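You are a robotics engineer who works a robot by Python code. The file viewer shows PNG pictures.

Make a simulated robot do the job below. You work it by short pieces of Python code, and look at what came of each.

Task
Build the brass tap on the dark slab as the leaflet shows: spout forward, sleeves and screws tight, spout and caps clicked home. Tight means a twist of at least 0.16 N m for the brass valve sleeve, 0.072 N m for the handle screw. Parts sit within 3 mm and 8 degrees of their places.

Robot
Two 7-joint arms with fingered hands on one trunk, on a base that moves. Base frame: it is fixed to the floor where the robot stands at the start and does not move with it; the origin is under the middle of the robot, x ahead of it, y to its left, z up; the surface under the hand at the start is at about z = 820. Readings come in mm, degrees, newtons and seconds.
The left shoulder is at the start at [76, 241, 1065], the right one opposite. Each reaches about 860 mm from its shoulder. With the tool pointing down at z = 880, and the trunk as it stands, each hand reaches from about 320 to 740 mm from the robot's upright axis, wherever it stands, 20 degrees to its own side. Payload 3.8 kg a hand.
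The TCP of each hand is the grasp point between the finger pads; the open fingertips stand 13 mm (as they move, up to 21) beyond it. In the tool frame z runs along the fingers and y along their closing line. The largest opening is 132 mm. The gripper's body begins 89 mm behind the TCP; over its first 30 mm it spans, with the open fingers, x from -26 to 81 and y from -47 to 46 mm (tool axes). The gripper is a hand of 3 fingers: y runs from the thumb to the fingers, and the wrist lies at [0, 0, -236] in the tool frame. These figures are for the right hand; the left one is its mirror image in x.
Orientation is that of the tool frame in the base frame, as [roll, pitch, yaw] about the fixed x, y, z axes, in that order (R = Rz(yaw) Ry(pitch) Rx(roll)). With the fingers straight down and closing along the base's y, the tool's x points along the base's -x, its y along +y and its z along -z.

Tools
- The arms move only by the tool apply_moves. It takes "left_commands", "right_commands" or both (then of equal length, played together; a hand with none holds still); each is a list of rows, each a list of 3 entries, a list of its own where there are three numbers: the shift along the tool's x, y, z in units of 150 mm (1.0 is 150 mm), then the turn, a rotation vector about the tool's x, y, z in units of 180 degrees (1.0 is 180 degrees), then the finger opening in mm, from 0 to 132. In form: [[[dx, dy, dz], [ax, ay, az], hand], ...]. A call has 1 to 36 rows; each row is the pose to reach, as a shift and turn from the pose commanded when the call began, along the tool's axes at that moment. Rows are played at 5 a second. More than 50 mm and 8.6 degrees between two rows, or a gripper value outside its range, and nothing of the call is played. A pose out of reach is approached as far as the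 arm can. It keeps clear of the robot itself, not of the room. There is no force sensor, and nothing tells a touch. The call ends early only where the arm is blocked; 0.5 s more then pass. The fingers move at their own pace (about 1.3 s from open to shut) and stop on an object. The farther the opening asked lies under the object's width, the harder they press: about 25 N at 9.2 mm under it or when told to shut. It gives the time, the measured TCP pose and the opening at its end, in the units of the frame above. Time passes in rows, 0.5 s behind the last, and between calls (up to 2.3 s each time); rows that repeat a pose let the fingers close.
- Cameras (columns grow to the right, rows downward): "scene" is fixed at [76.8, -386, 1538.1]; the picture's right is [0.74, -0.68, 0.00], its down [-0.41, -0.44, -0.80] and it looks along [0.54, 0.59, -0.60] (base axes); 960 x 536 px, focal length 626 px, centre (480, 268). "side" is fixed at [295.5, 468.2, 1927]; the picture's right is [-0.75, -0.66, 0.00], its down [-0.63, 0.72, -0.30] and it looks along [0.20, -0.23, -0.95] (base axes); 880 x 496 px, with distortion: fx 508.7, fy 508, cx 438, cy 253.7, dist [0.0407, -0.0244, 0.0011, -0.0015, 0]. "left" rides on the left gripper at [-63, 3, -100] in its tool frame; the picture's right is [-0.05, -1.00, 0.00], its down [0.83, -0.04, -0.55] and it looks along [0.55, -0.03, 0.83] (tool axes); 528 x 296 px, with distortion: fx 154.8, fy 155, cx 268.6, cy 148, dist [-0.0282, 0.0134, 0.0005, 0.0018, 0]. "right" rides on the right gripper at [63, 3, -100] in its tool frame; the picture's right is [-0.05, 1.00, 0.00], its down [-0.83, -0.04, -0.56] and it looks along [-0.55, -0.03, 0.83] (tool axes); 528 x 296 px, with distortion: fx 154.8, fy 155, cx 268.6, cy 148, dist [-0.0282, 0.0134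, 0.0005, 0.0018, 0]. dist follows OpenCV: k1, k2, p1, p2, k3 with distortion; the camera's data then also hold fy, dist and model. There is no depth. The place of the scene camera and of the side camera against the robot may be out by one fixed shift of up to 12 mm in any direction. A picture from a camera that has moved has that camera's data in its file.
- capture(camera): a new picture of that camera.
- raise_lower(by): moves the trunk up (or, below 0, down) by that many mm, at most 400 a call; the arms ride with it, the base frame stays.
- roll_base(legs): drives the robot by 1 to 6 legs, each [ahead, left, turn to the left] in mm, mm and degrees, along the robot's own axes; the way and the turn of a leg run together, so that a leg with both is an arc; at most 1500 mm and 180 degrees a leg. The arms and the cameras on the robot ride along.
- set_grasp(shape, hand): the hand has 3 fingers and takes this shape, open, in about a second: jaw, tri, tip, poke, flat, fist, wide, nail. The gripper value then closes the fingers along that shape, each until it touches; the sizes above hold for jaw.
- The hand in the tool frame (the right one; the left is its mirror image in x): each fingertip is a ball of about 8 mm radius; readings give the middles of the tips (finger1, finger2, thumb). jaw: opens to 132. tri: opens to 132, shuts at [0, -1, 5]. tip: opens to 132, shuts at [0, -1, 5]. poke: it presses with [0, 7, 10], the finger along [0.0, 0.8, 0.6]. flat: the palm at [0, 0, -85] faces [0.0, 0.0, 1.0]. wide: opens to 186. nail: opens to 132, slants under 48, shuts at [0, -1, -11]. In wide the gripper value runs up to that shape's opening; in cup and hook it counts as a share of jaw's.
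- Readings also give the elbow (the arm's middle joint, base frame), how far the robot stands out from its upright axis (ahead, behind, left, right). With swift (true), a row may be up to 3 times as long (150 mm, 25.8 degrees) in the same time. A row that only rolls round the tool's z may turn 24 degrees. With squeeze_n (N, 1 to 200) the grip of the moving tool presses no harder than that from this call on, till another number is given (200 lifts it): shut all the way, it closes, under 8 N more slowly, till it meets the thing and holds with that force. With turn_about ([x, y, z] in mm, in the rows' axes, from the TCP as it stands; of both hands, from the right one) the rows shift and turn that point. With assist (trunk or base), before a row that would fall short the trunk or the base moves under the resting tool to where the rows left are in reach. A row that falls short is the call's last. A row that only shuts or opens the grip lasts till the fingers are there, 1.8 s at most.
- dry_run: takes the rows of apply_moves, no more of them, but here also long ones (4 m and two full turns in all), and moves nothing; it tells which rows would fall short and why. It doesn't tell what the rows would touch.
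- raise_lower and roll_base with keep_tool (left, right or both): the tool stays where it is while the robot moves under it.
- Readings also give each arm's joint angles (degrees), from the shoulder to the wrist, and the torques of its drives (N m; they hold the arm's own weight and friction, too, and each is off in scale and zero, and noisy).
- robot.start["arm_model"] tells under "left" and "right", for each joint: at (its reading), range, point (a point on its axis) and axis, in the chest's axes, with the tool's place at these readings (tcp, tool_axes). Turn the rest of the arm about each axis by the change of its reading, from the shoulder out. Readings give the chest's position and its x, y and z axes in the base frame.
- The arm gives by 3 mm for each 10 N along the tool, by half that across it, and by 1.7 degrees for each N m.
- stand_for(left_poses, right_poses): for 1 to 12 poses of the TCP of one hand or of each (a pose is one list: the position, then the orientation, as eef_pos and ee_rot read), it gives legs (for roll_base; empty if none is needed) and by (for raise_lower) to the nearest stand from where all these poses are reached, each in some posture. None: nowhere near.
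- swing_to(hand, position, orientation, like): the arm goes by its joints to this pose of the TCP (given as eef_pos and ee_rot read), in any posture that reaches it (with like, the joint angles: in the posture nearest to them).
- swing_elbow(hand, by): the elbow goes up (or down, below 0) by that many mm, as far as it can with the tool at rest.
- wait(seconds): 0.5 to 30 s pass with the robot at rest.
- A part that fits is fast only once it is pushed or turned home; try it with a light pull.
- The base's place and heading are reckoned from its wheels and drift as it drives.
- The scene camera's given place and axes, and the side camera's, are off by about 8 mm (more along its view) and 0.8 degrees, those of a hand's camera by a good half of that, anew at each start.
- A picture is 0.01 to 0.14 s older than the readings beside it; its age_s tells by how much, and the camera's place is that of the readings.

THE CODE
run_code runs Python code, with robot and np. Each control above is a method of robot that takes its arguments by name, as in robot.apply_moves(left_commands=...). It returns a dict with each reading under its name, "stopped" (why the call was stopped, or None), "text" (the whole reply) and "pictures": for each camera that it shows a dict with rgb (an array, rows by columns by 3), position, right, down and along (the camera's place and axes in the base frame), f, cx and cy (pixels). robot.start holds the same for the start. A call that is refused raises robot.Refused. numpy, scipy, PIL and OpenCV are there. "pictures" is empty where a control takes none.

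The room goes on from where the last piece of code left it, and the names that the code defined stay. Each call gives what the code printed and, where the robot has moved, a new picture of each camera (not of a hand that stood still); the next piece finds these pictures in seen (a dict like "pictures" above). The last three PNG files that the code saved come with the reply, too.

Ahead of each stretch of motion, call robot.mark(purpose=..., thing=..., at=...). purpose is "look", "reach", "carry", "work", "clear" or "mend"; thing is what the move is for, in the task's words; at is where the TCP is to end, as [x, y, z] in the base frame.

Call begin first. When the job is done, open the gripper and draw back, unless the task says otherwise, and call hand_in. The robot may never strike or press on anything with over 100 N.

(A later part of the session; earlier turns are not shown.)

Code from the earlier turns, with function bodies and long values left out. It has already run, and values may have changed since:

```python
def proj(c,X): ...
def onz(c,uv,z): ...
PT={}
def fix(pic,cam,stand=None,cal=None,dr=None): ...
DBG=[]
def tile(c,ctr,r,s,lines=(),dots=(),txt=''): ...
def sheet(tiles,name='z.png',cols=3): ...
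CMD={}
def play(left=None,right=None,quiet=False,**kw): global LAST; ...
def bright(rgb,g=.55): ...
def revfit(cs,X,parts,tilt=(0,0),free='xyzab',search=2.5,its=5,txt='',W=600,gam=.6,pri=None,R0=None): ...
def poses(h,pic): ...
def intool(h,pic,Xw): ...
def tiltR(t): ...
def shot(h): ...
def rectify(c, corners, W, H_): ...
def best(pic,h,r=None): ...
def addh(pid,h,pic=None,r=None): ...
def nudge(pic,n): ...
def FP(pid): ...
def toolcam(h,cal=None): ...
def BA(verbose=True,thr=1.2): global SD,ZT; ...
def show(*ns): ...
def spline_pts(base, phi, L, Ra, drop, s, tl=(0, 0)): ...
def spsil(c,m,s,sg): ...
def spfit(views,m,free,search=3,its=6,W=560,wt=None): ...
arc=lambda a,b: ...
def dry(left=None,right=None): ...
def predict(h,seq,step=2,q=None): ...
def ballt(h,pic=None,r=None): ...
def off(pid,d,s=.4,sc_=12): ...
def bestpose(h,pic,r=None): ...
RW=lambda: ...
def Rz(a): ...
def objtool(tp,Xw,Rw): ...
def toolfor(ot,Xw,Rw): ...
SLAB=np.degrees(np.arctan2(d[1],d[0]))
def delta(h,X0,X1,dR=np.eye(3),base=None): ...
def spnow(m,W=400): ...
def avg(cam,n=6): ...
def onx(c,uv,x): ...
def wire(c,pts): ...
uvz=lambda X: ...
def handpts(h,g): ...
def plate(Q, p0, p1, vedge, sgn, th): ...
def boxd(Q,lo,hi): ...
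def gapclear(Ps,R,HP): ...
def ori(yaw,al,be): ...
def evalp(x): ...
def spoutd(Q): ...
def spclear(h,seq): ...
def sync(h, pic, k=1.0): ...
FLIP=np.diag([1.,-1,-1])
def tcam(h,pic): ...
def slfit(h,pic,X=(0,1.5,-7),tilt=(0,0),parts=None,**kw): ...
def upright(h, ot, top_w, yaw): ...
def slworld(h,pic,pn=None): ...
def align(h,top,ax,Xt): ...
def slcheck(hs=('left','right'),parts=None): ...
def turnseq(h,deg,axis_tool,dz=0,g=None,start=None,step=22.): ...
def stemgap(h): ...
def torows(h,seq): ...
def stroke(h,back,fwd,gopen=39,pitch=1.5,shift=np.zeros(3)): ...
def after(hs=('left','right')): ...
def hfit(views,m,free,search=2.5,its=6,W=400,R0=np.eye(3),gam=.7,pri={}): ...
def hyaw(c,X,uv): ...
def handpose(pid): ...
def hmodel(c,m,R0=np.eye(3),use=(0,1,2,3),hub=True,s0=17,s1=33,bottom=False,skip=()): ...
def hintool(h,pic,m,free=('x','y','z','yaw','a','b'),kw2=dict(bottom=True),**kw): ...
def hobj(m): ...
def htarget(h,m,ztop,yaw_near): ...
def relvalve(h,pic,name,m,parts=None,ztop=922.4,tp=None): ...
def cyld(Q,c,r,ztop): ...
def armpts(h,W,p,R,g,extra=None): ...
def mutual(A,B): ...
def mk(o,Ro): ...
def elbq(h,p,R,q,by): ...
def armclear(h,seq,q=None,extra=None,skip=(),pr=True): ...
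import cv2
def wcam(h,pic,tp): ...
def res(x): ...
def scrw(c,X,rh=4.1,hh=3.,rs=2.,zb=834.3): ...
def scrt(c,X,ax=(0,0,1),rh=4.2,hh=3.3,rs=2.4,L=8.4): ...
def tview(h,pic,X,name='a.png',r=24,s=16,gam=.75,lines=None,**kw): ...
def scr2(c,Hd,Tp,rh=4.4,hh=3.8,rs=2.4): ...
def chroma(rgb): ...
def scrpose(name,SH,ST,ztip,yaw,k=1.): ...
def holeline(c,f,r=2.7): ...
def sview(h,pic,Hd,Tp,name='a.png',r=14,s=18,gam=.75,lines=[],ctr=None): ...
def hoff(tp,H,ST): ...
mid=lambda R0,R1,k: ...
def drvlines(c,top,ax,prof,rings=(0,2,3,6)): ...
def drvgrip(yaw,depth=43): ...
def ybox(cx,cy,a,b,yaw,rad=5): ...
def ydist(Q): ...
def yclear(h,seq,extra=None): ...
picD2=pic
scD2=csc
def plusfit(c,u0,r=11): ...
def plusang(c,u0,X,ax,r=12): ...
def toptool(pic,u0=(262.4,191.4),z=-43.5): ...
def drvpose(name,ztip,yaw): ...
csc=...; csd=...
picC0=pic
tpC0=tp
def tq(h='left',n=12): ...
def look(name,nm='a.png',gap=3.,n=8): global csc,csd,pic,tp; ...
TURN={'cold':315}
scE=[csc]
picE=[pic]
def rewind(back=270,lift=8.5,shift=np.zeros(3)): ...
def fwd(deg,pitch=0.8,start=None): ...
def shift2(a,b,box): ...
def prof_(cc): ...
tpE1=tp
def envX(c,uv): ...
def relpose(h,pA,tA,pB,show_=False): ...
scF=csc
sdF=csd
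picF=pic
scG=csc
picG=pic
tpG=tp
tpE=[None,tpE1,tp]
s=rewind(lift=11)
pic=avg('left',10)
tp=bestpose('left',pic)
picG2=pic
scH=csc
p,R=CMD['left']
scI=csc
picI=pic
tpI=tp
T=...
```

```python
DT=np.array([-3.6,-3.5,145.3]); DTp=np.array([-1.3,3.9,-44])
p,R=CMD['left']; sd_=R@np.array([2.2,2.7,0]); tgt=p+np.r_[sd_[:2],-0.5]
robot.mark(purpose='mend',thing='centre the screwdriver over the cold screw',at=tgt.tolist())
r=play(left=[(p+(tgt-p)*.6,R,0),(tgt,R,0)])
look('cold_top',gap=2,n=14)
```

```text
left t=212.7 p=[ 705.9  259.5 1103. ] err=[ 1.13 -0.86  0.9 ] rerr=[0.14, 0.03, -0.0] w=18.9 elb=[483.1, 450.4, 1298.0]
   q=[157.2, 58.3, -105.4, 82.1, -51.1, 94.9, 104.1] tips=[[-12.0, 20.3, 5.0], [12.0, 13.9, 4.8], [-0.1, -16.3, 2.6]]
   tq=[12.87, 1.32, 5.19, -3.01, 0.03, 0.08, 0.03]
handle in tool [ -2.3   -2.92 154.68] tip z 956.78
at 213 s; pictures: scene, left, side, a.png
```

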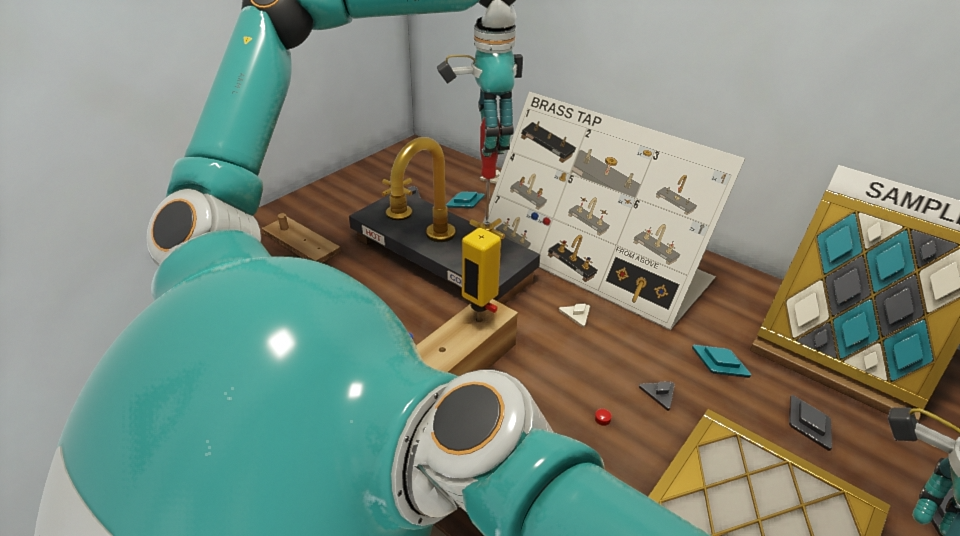

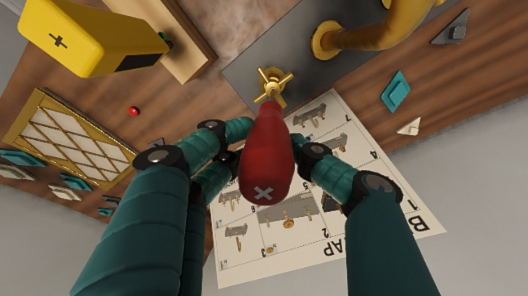

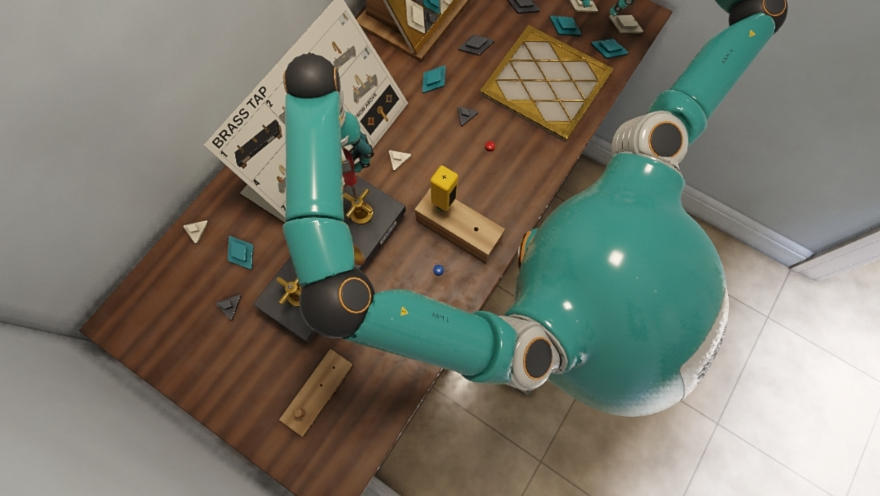

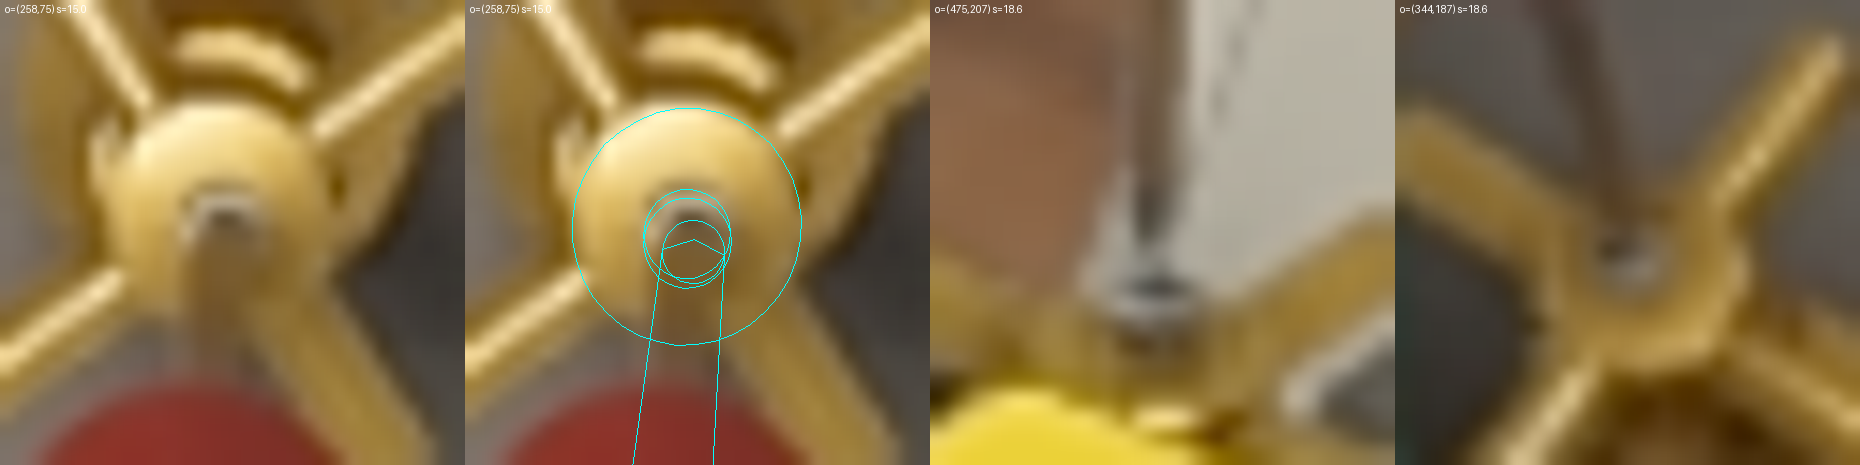

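```python
scJ=csc
p,R=CMD['left']; tgt=p+[0,0,-12.2]
robot.mark(purpose='work',thing='set the screwdriver into the cold handle screw',at=tgt.tolist())
r=play(left=[(p+[0,0,-z],R,0) for z in (3.5,7,10,12.2)])
look('cold_top',gap=2,n=12); scK=csc; picK=pic; tpK=tp
print('collar vs G',shift2(scG,scK,(476,160,500,188)))
```

```text
left t=213.5 p=[ 704.8  259.  1095.5] err=[ 0.03 -1.36  5.6 ] rerr=[0.21, -0.24, 0.0] w=19.1 elb=[481.1, 454.1, 1295.1]
   q=[156.7, 58.7, -105.4, 83.5, -51.6, 93.7, 104.7] tips=[[-12.0, 20.3, 5.0], [12.0, 13.9, 4.8], [-0.1, -16.3, 2.6]]
   tq=[8.82, 0.67, 3.33, -1.39, -0.1, 0.01, 0.06]
handle in tool [ -3.19  -3.56 147.76] tip z 949.86
collar vs G (array([1.49, 1.1 ], dtype=float32), 0.9922725733273978)
at 214 s; pictures: scene, left, side, a.png
```

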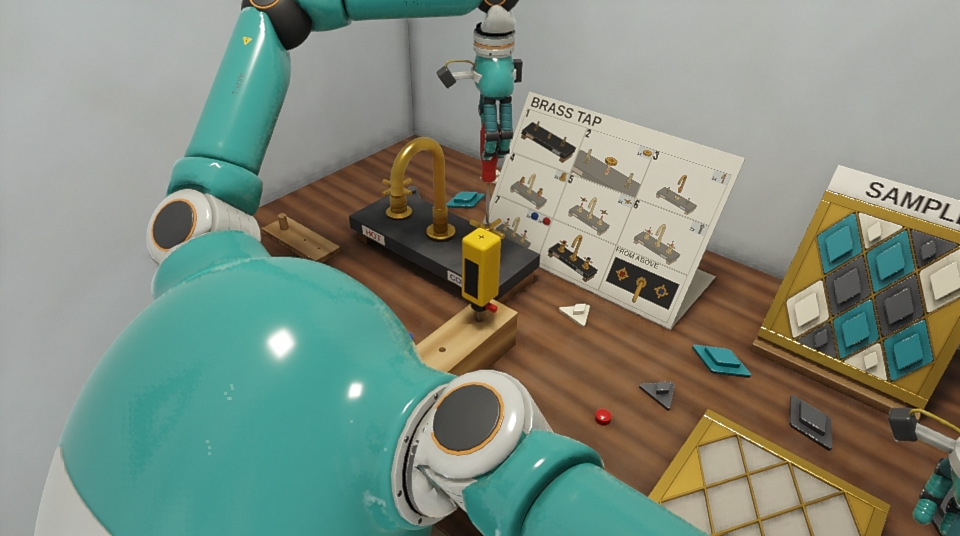

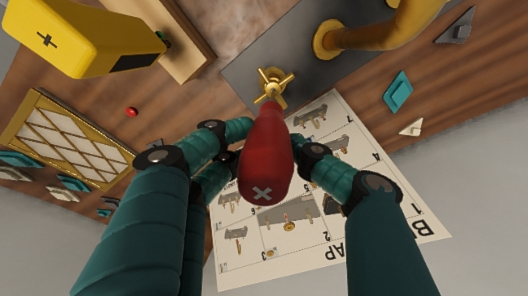

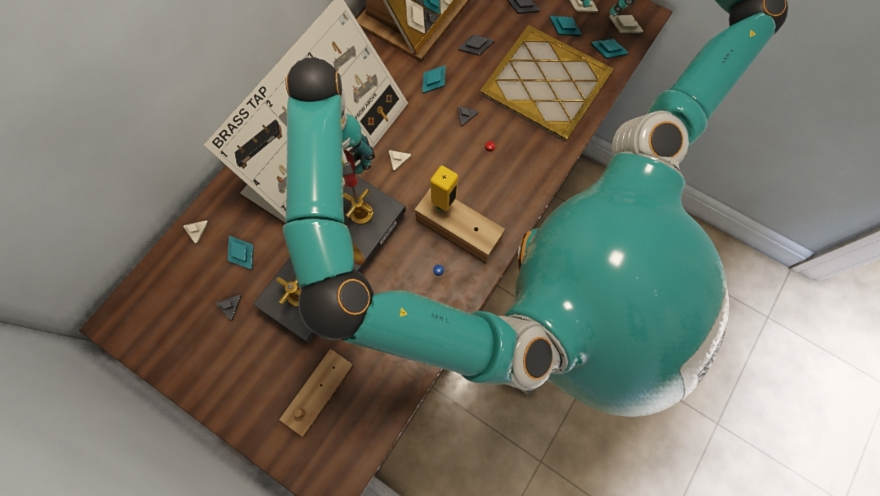

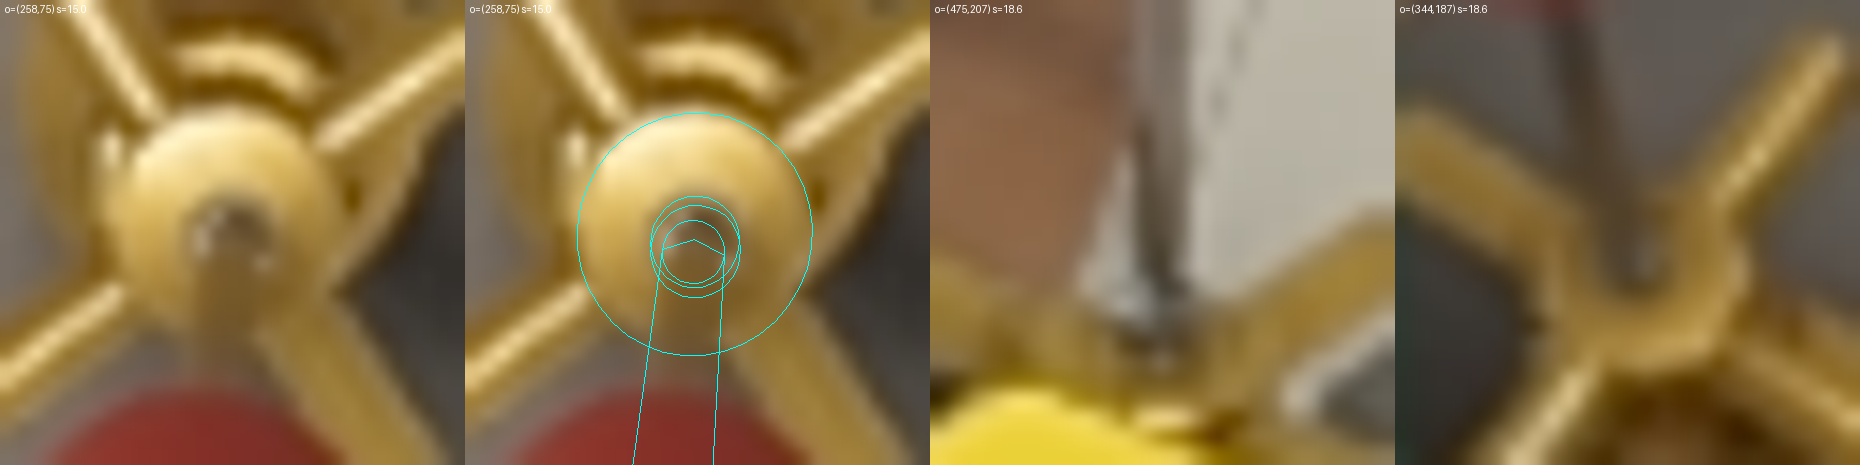

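```python
DT=np.array([-3.4,-3.5,145.3])
p,R=CMD['left']
s=fwd(270,1.0,start=(p-[0,0,1.2],R))
robot.mark(purpose='work',thing='drive the cold handle screw',at=s[-1][0].tolist())
r=play(left=s); TURN['cold']+=270
look('cold_top',gap=1.4,n=14); scE.append(csc); picE.append(pic); tpE.append(tp)
for cc in scE[1:]: print(*prof_(cc))
x=relpose('left',picE[2],tpE[2],picE[3])
print(shift2(picE[2],picE[3],(255,96,290,116)),shift2(picE[2],picE[3],(248,178,280,208)))
T=[tile(dict(cc,rgb=bright(cc['rgb'],.8)),(487,224),7,26) for cc in scE]
sheet(T,'b.png',4)
```

```text
left t=216.8 p=[ 707.9  264.  1094.8] err=[-0.51 -2.22  6.85] rerr=[-0.15, -0.26, 0.1] w=19.3 elb=[519.9, 471.9, 1225.0]
   q=[138.5, 59.4, -75.3, 83.1, -66.1, 107.6, -157.7] tips=[[-12.0, 20.3, 5.0], [11.7, 14.4, 3.5], [-0.1, -16.3, 2.6]]
   tq=[7.36, 0.41, 2.08, 0.07, -0.07, 0.16, -0.07]
handle in tool [ -1.68  -3.58 147.09] tip z 949.19
[ 63.  61.  61.  72. 121.  78. 100. 103.  75. 110. 210. 123.] [ 49.  48.  49.  59. 106.  62.  79.  75.  36.  59. 148.  44.]
[ 72.  66.  64.  60. 104.  80.  76. 105.  72. 108. 209. 123.] [ 56.  52.  53.  50.  93.  66.  56.  77.  35.  58. 146.  43.]
[ 73.  71.  75.  64.  80. 103.  71. 107.  75. 110. 210. 123.] [ 55.  55.  63.  54.  70.  90.  54.  81.  37.  60. 148.  44.]
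119 feat; d [ 3.23  0.34 -1.34 -0.32 -0.05 -0.06] sd [0.1  0.08 0.05 0.01 0.02 0.02] res 0.078
(array([ 1.07, -0.52], dtype=float32), 0.994139738506826) (array([-3.32,  0.9 ], dtype=float32), 0.9798365711187668)
at 217 s; pictures: scene, left, side, a.png, b.png
```

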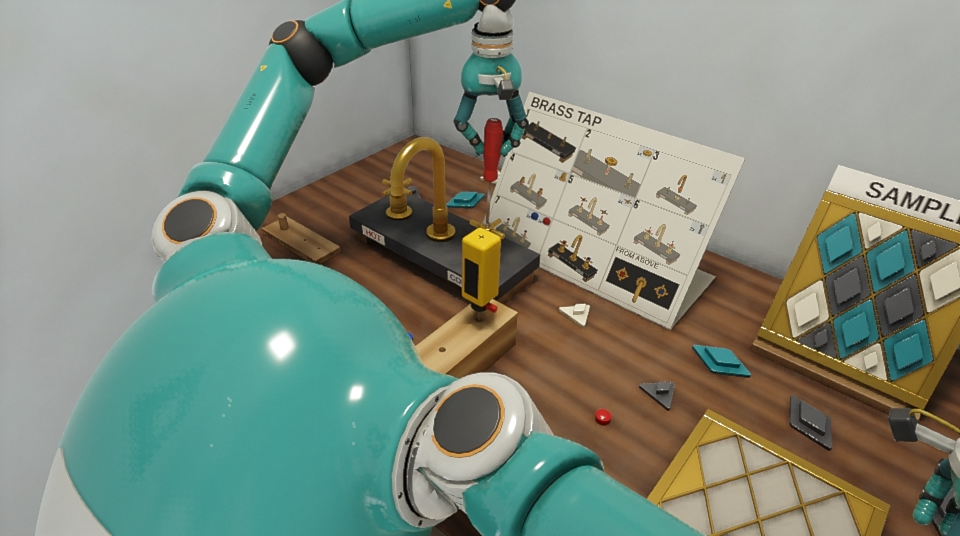

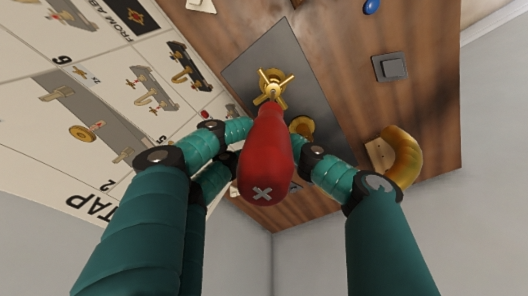

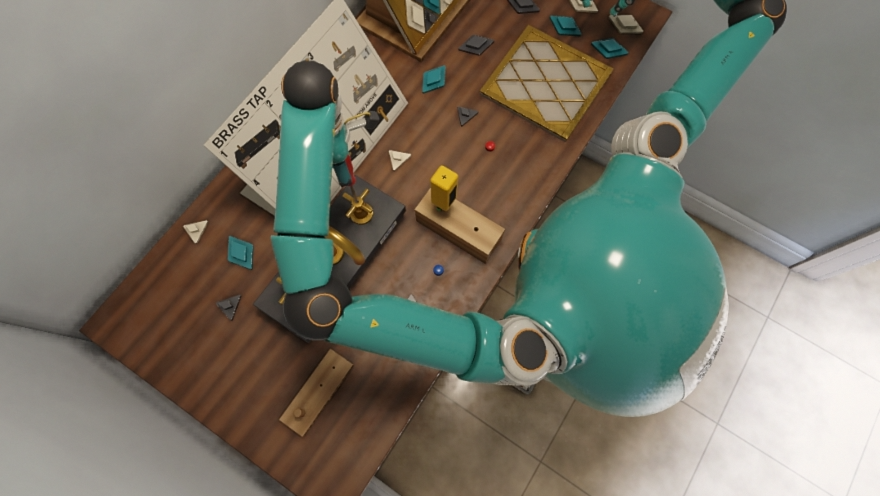

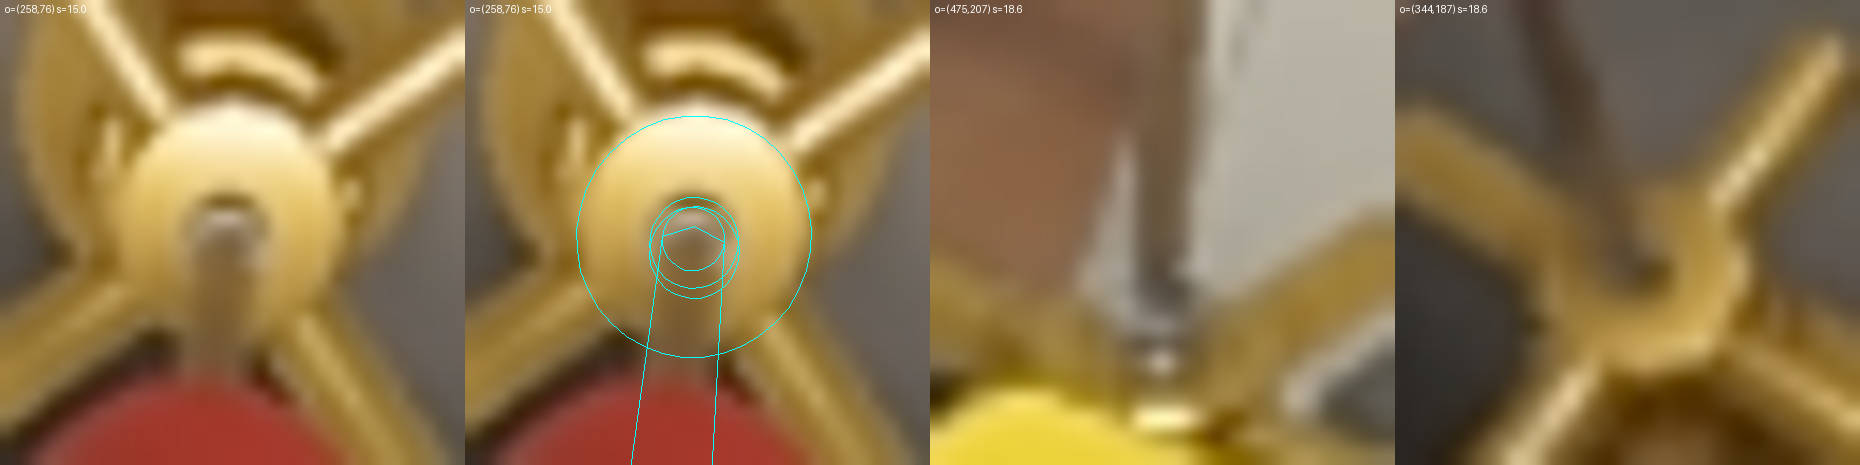

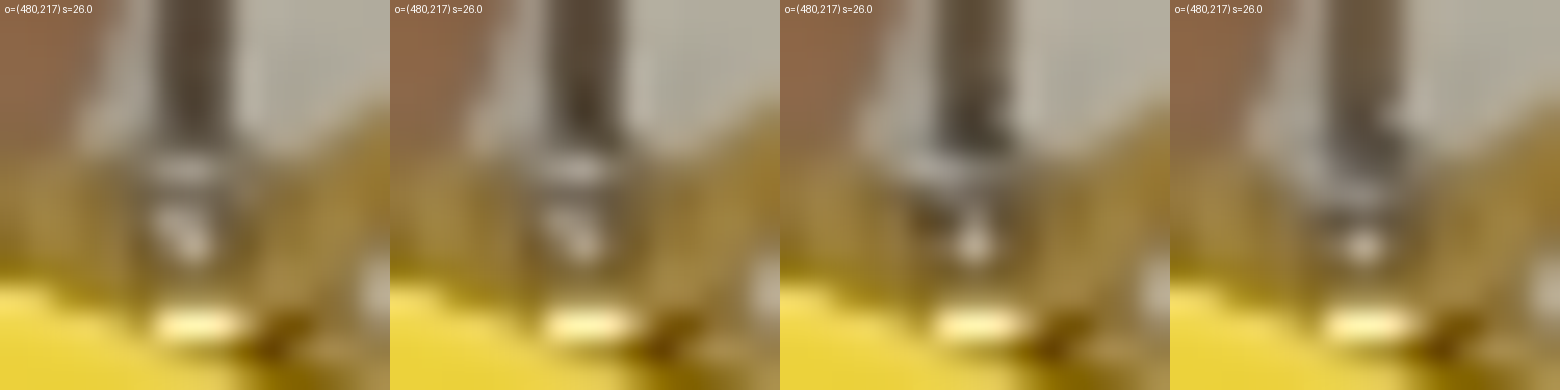

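```python
def redimg(pic):
    I=pic['rgb'].astype(np.float32); return cv2.GaussianBlur(np.clip((I[...,0]-1.35*I[...,1])/(I[...,0]+25),-.02,.33),(0,0),.6)
def drvfit(pic,m0=None,dbg=False):
    # collar ring and top rim of the red handle in the tool frame
    c=tcam('left',pic); g=redimg(pic); g8=np.dstack([np.clip((g+.02)/.35*255,0,255).astype(np.uint8)]*3); cg=dict(c,rgb=g8); n=len(DBG)
    Tp,Q=(DTp,DT) if m0 is None else m0; ax=(Q-Tp)/np.linalg.norm(Q-Tp); tl=(np.degrees(np.arcsin(-ax[1])),np.degrees(np.arcsin(ax[0])))
    f1,e1=revfit(cg,Tp+ax*100,[(11.8,0,(95,265),(-1,0,0))],tilt=tl,free='xy',R0=FLIP,search=2.5,W=300,gam=1)
    I=pic['rgb'].astype(float); w=np.clip((I[...,1]+I[...,2])/(2*I[...,0]+1)-.55,0,.3); u=proj(c,Tp)
    for it in range(3):
        yy,xx=np.mgrid[:296,:528]; mk_=((xx-u[0])/13.5)**2+((yy-u[1])/10.5)**2<1; u=np.array([(w*mk_*xx).sum(),(w*mk_*yy).sum()])/(w*mk_).sum()
    T_=onz(c,u,Tp[2]); tip=T_+(f1[:3]-T_)*(Q[2]-T_[2])/(f1[2]-T_[2])
    if not dbg: del DBG[n:]
    return T_,tip
def hubfit(pic,tp,name,dbg=True):
    o,Ro=objtool(tp,np.r_[PT[name][:2],947.4],Rz(SLAB)); m=mk(o,Ro); n=len(DBG)
    f,e=revfit(tcam('left',pic),o,[(11.76,0,(75,285),None)],tilt=(m['a'],m['b']),free='xy',R0=FLIP,search=1.8,W=300)
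    if not dbg: del DBG[n:]
    return f[:3],Ro
DBG.clear()
picJ=None
for nm,pc in (('D2',picD2),('C0',picC0),('E0',picE[0]),('E1',picE[1]),('F',picF),('G',picG),('E2',picE[2]),('H',picG2),('I',picI),('K',picK),('E3',picE[3])):
    print(nm,*drvfit(pc,dbg=nm in('F','I','E3')))
for nm,pc,t_ in (('C0',picC0,tpC0),('E1',picE[1],tpE[1]),('G',picG,tpG),('E2',picE[2],tpE[2]),('I',picI,tpI),('K',picK,tpK),('E3',picE[3],tpE[3])):
    o,Ro=hubfit(pc,t_,'cold_top'); print(nm,'hub',o)
sheet(DBG,'a.png',5)
```

```text
D2 [ -3.31   4.04 -44.  ] [ -1.85  -3.11 145.3 ]
C0 [ -3.15   4.23 -44.  ] [ -4.05  -3.8  145.3 ]
E0 [ -3.     4.18 -44.  ] [ -4.05  -1.1  145.3 ]
E1 [ -2.9    3.66 -44.  ] [ -4.48  -1.02 145.3 ]
F [ -3.04   2.92 -44.  ] [ -3.32  -1.28 145.3 ]
G [ -2.14   2.54 -44.  ] [ -3.75  -0.62 145.3 ]
E2 [ -2.28   2.93 -44.  ] [ -4.96   0.79 145.3 ]
H [ -0.35   3.8  -44.  ] [ -7.84  -2.44 145.3 ]
I [ -1.79   3.9  -44.  ] [ -6.19  -2.58 145.3 ]
K [ -1.56   4.44 -44.  ] [ -5.82  -3.95 145.3 ]
E3 [ -1.56   4.46 -44.  ] [ -7.05  -2.25 145.3 ]
C0 hub [ -1.11  -2.34 160.02]
E1 hub [ -0.87  -2.97 148.54]
G hub [ -1.51  -0.44 149.26]
E2 hub [ -1.45  -0.56 147.85]
I hub [ -1.18  -0.5  153.55]
K hub [ -3.43  -3.23 147.76]
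E3 hub [ -2.54  -3.48 147.09]
at 217 s; pictures: a.png
```

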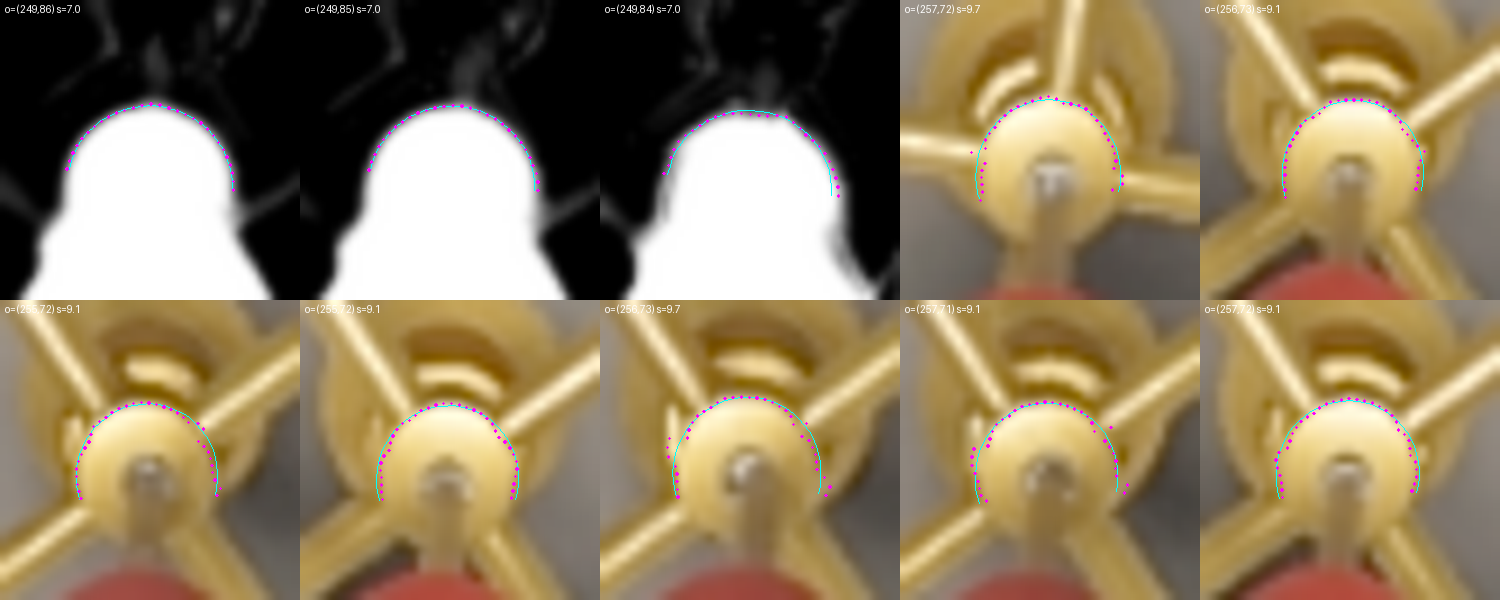

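```python
def drvfit(pic,m0=None,dbg=False,wt=None):
    c=tcam('left',pic); n=len(DBG)
    Tp,Q=(DTp,DT) if m0 is None else m0; ax=(Q-Tp)/np.linalg.norm(Q-Tp); tl=(np.degrees(np.arcsin(-ax[1])),np.degrees(np.arcsin(ax[0])))
    I=pic['rgb'].astype(np.float32); g=np.clip(128+(I[...,0]-1.3*I[...,1])*1.0,0,255).astype(np.uint8); cg=dict(c,rgb=np.dstack([g]*3))
    f1,e1=revfit(cg,Tp+ax*100,[(11.8,0,(95,265),(-1,0,0))],tilt=tl,free='xy',R0=FLIP,search=2.5,W=300,gam=1)
    I=pic['rgb'].astype(float); w=np.clip((I[...,1]+I[...,2])/(2*I[...,0]+1)-.55,0,.3); u=proj(c,Tp)
    for it in range(3):
        yy,xx=np.mgrid[:296,:528]; mk_=((xx-u[0])/13.5)**2+((yy-u[1])/10.5)**2<1; u=np.array([(w*mk_*xx).sum(),(w*mk_*yy).sum()])/(w*mk_).sum()
    T_=onz(c,u,Tp[2]); tip=T_+(f1[:3]-T_)*(Q[2]-T_[2])/(f1[2]-T_[2])
    if not dbg: del DBG[n:]
    return T_,tip
DBG.clear()
truth={'D2':(-.5,-2.85),'C0':(-.5,-2.85),'E1':(-.87,-2.97),'F':(-1.3,-.9),'G':(-1.5,-.44),'E2':(-1.45,-.56),'I':(-3.6,-3.5),'K':(-3.43,-3.23),'E3':(-2.54,-3.48)}
for nm,pc in (('D2',picD2),('C0',picC0),('E1',picE[1]),('F',picF),('G',picG),('E2',picE[2]),('I',picI),('K',picK),('E3',picE[3])):
    a,b=drvfit(pc,dbg=True); print(nm,a,b,'bias',b[:2]-truth[nm])
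sheet(DBG,'a.png',5)
```

```text
D2 [ -3.31   4.04 -44.  ] [ -1.77  -3.16 145.3 ] bias [-1.27 -0.31]
C0 [ -3.15   4.23 -44.  ] [ -1.96  -3.05 145.3 ] bias [-1.46 -0.2 ]
E1 [ -2.9    3.66 -44.  ] [ -1.6   -3.01 145.3 ] bias [-0.73 -0.04]
F [ -3.04   2.92 -44.  ] [ -2.62  -1.18 145.3 ] bias [-1.32 -0.28]
G [ -2.14   2.54 -44.  ] [ -3.11  -0.56 145.3 ] bias [-1.61 -0.12]
E2 [ -2.28   2.93 -44.  ] [ -2.52  -0.77 145.3 ] bias [-1.07 -0.21]
I [ -1.79   3.9  -44.  ] [ -5.5   -2.64 145.3 ] bias [-1.9   0.86]
K [ -1.56   4.44 -44.  ] [ -5.09  -3.91 145.3 ] bias [-1.66 -0.68]
E3 [ -1.56   4.46 -44.  ] [ -4.1   -3.85 145.3 ] bias [-1.56 -0.37]
at 217 s; pictures: a.png
```

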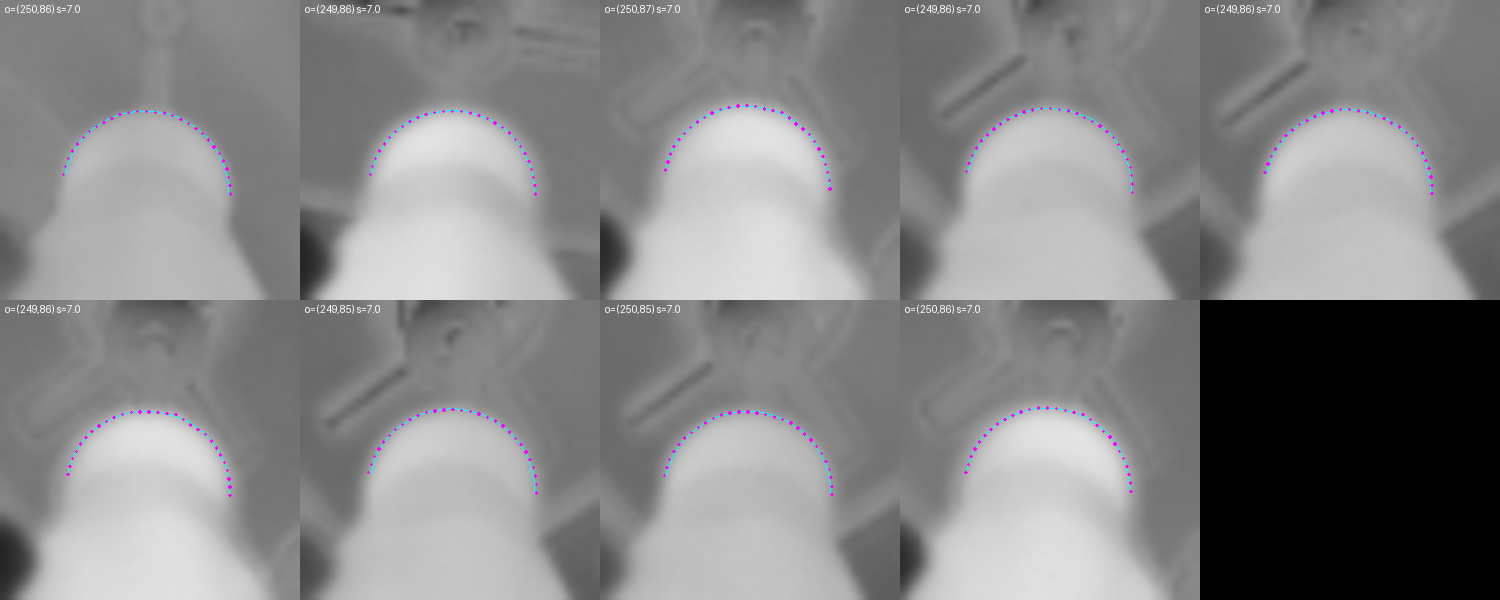

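```python
def tipoff(name,n=10,pr=True):
    global pic,tp,DT,DTp
    pic=avg('left',n); tp=bestpose('left',pic)
    T_,tip=drvfit(pic); DTp=T_; DT=tip+[1.4,0.25,0]
    o,Ro=hubfit(pic,tp,name,dbg=False); d=tp[1]@(o-DT)
    if pr: print('tip',DT,'top',DTp,'hub',o,'offset world',d)
    return d
def unwind(back=270,lift=12.):
    p,R=CMD['left']; return [(p+[0,0,lift*.5],R,0),(p+[0,0,lift],R,0)]+turnseq('left',-back,DT,0,0,start=(p+[0,0,lift],R),step=23.5)
d=tipoff('cold_top')
s=unwind(270,12)
robot.mark(purpose='work',thing='drive the cold handle screw (lift out and wind back)',at=s[-1][0].tolist())
r=play(left=s)
d=tipoff('cold_top')
look('cold_top',gap=1.5,n=14); scL=csc
T=[tile(dict(cc,rgb=bright(cc['rgb'],.8)),(487,222),8,22) for cc in (scF,scJ,scL)]
for cc in (scF,scJ,scL): print(*prof_(cc))
sheet(T,'b.png',4)
```

```text
tip [ -2.69  -3.59 145.3 ] top [ -1.56   4.46 -44.  ] hub [ -2.56  -3.46 147.09] offset world [ 0.19  0.04 -1.79]
left t=220.2 p=[ 705.1  261.7 1099.5] err=[ 0.69  0.4  -0.45] rerr=[-0.05, -0.09, 0.4] w=19.1 elb=[477.8, 457.6, 1294.7]
   q=[157.1, 58.9, -105.0, 83.1, -51.5, 94.6, 104.8] tips=[[-12.0, 20.3, 5.0], [12.6, 13.7, 5.5], [-0.1, -16.3, 2.6]]
   tq=[12.93, 1.19, 4.93, -2.82, -0.05, -0.02, -0.01]
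tip [ -3.25  -3.01 145.3 ] top [ -2.13   4.21 -44.  ] hub [ -1.78  -2.65 151.72] offset world [ 1.09 -1.06 -6.42]
handle in tool [ -1.02  -2.6  151.72] tip z 953.82
[116. 142.  85.  64. 101.  85.  75.  75.  70.  95. 169. 112.] [103. 131.  76.  55.  88.  68.  53.  45.  28.  38.  97.  27.]
[ 97. 121. 114.  67. 105.  72.  50.  59.  64.  95. 174. 113.] [ 87. 111. 106.  61.  96.  56.  26.  27.  20.  38. 102.  27.]
[ 84.  96. 107.  64.  78.  89.  67.  68.  65.  92. 163. 112.] [73. 86. 99. 56. 70. 78. 49. 39. 23. 36. 92. 26.]
at 220 s; pictures: scene, left, side, a.png, b.png
```

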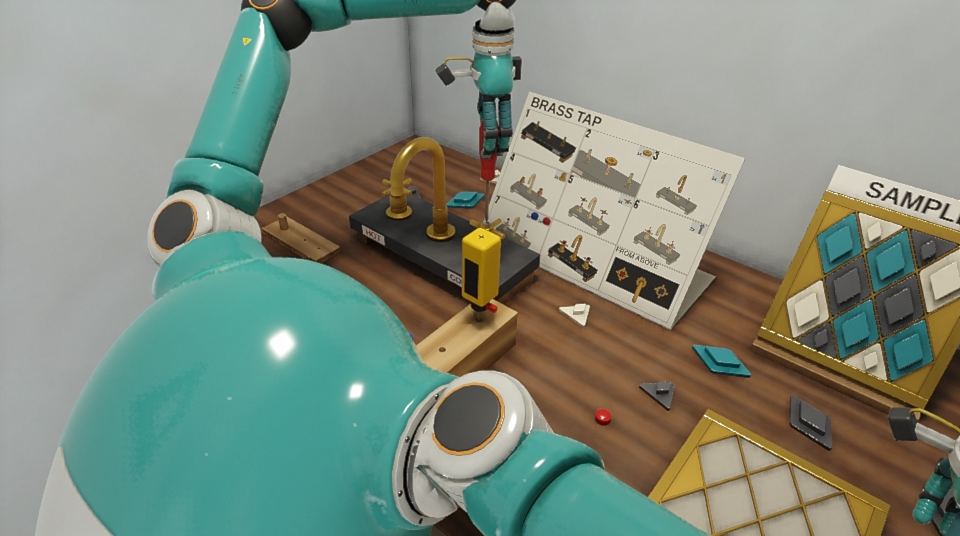

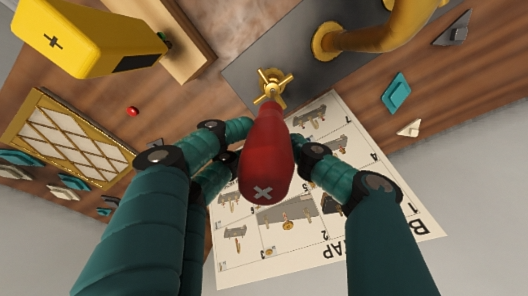

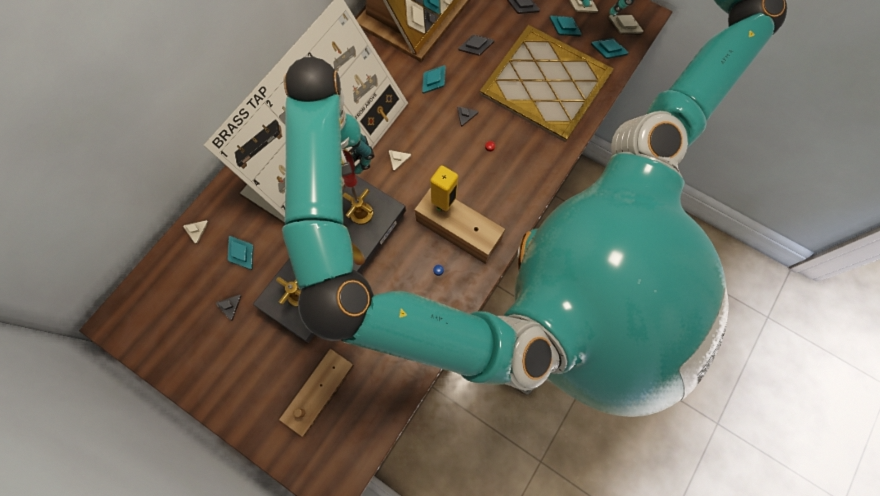

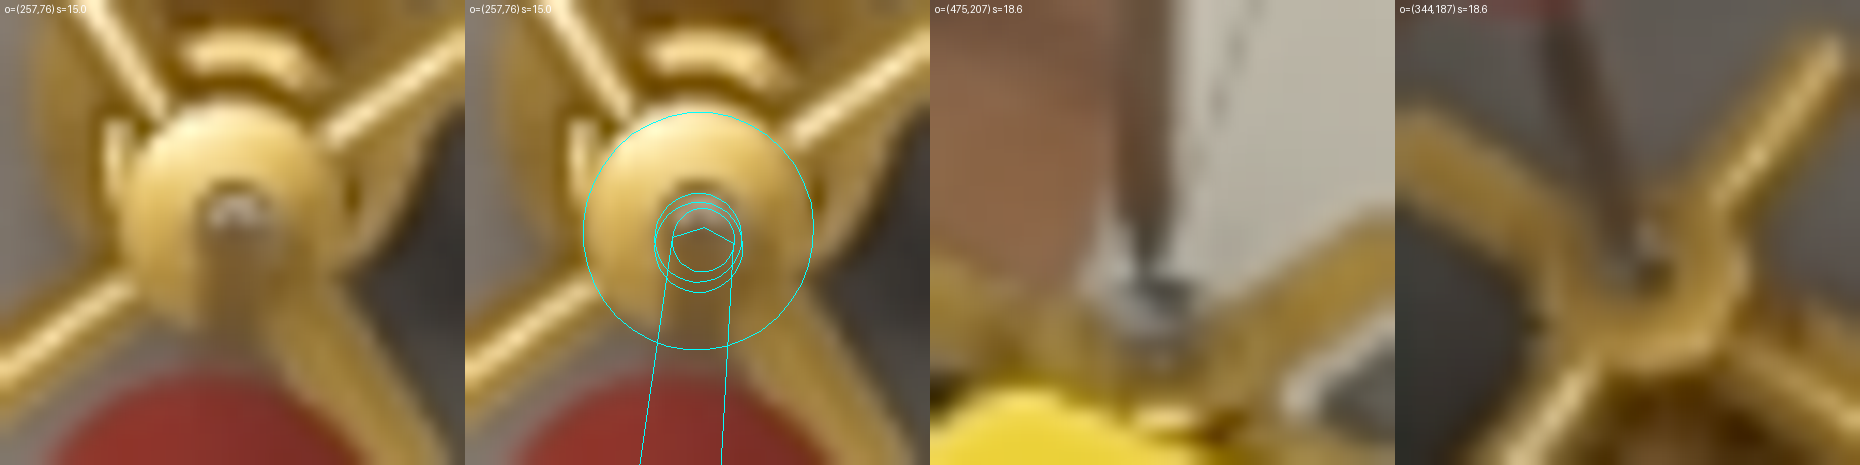

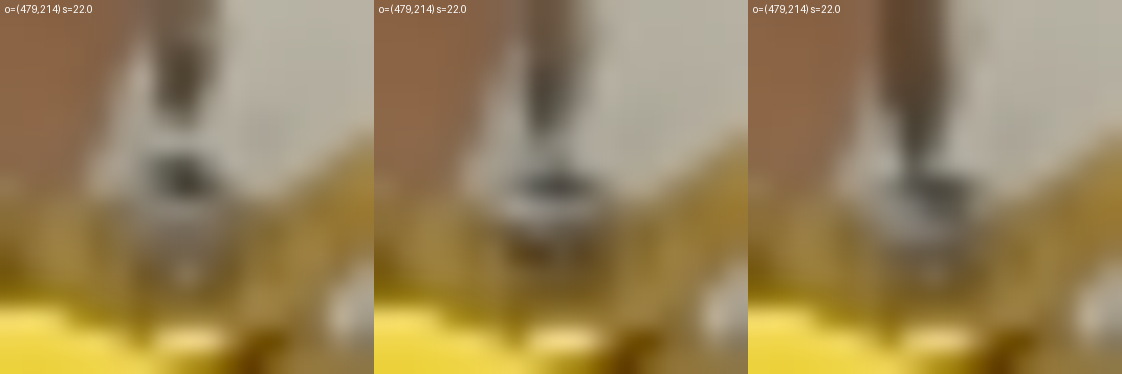

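```python
def setin(d,down,k=.9):
    p,R=CMD['left']; sh=np.r_[d[:2]*k,0]
    return [(p+sh*a-[0,0,z],R,0) for a,z in ((.8,.6),(1,down*.3),(1,down*.62),(1,down*.86),(1,down))]
s=setin(d,11.2)
robot.mark(purpose='work',thing='drive the cold handle screw',at=s[-1][0].tolist())
r=play(left=s)
d=tipoff('cold_top')
if np.linalg.norm(d[:2])<1.3:
    r=play(left=fwd(160,1.1)); TURN['cold']+=160
    d=tipoff('cold_top')
csc=fix(avg('scene',12),'scene'); print(*prof_(csc))
sheet([tile(dict(cc,rgb=bright(cc['rgb'],.8)),(487,224),7,26) for cc in (scE[3],csc)],'b.png',4)
```

```text
left t=221.3 p=[ 707.1  258.9 1094.9] err=[ 1.72 -1.44  6.15] rerr=[-0.12, -0.39, -0.1] w=19.4 elb=[484.6, 457.7, 1293.2]
   q=[156.6, 58.8, -104.9, 83.7, -51.8, 93.6, 104.9] tips=[[-12.0, 20.3, 5.0], [12.5, 14.0, 3.7], [-0.1, -16.3, 2.6]]
   tq=[7.24, 0.13, 2.28, -0.84, -0.16, -0.01, 0.03]
tip [ -4.92  -4.34 145.3 ] top [ -0.87   4.85 -44.  ] hub [ -4.48  -4.12 146.55] offset world [ 0.28 -0.42 -1.24]
Traceback (most recent call last):
  File "code156", line 9, in <module>
    r=play(left=fwd(160,1.1)); TURN['cold']+=160
  File "code10", line 55, in play
    r=robot.apply_moves(**{h+'_commands':torows(h,s[a:b]) for h,s in seqs.items()},**kw); LAST=r; LOG.append(r)
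Refused: row 2 steps farther than a row can; nothing moved
at 221 s; pictures: scene, left, side
```

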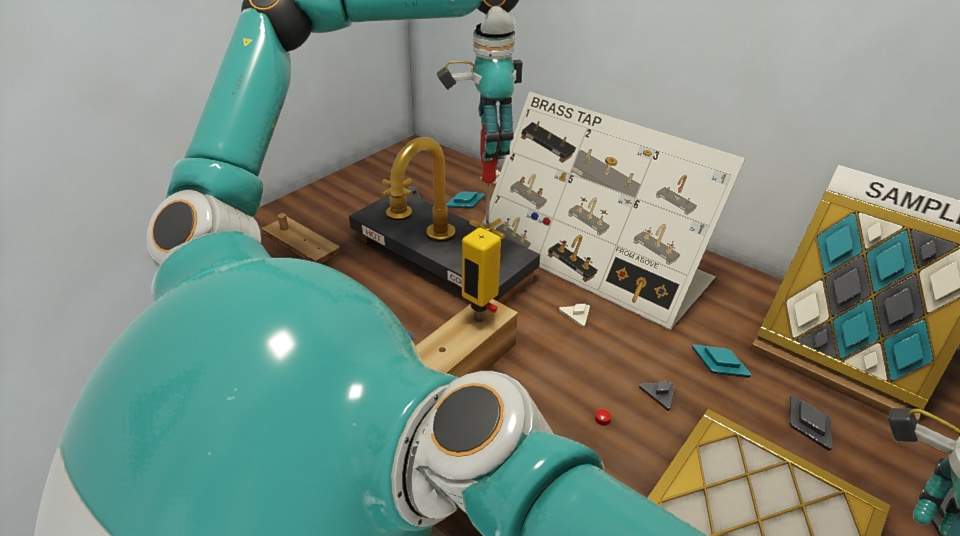

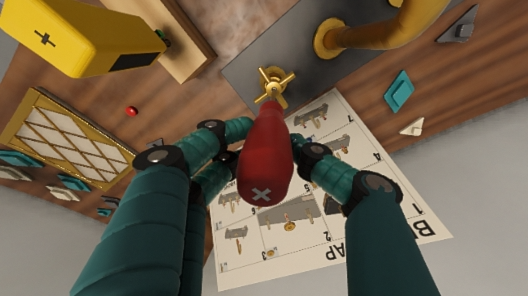

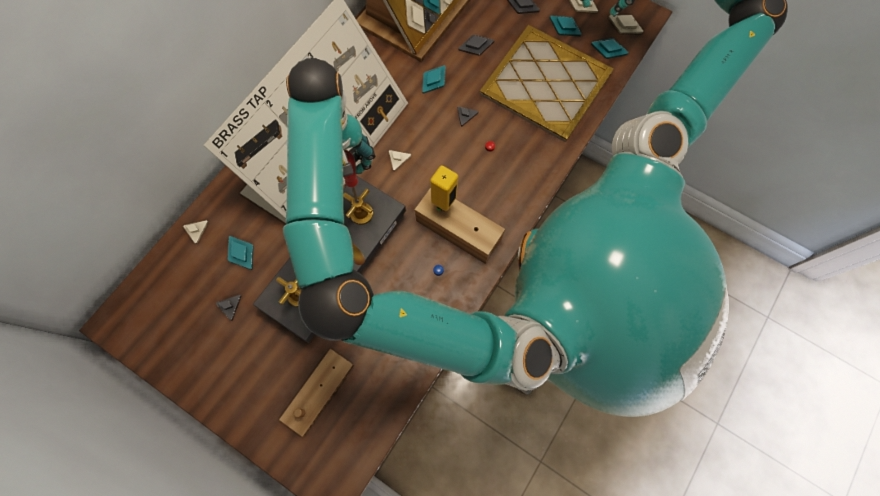

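```python
def fwd2(deg,pitch=1.1,aim=(-2.3,-2.0),dz=0.):
    p,R=CMD['left']; sh=R@np.r_[DT[:2]-np.array(aim),0]; p0=p+np.r_[sh[:2],dz]
    pre=[(p0,R,0)] if np.linalg.norm(p0-p)>.3 else []
    return pre+turnseq('left',deg,np.r_[aim,145.3],-pitch*deg/360,0,start=(p0,R),step=23.5)
s=fwd2(160,aim=(-2.9,-2.5))
r=play(left=s); TURN['cold']+=160
d=tipoff('cold_top')
csc=fix(avg('scene',12),'scene'); print(*prof_(csc))
sheet([tile(dict(cc,rgb=bright(cc['rgb'],.8)),(487,224),7,26) for cc in (scE[3],csc)],'b.png',4)
```

```text
left t=223.8 p=[ 700.5  268.3 1094.4] err=[-0.53 -1.31  6.14] rerr=[-0.04, -0.2, 0.0] w=19.2 elb=[509.5, 478.4, 1241.6]
   q=[140.9, 61.2, -79.8, 85.3, -63.6, 105.1, -48.2] tips=[[-12.0, 20.3, 5.0], [12.5, 14.0, 3.7], [-0.1, -16.3, 2.6]]
   tq=[9.17, 0.42, 2.71, -1.05, -0.07, 0.09, 0.03]
tip [ -5.16  -3.49 145.3 ] top [ -0.9    4.37 -44.  ] hub [ -3.92  -3.94 146.63] offset world [-1.3  -0.21 -1.33]
[ 88.  85.  77.  60.  79. 103.  81.  99.  72. 106. 203. 121.] [ 72.  70.  62.  46.  65.  88.  62.  73.  33.  54. 137.  39.]
at 224 s; pictures: scene, left, side, b.png
```

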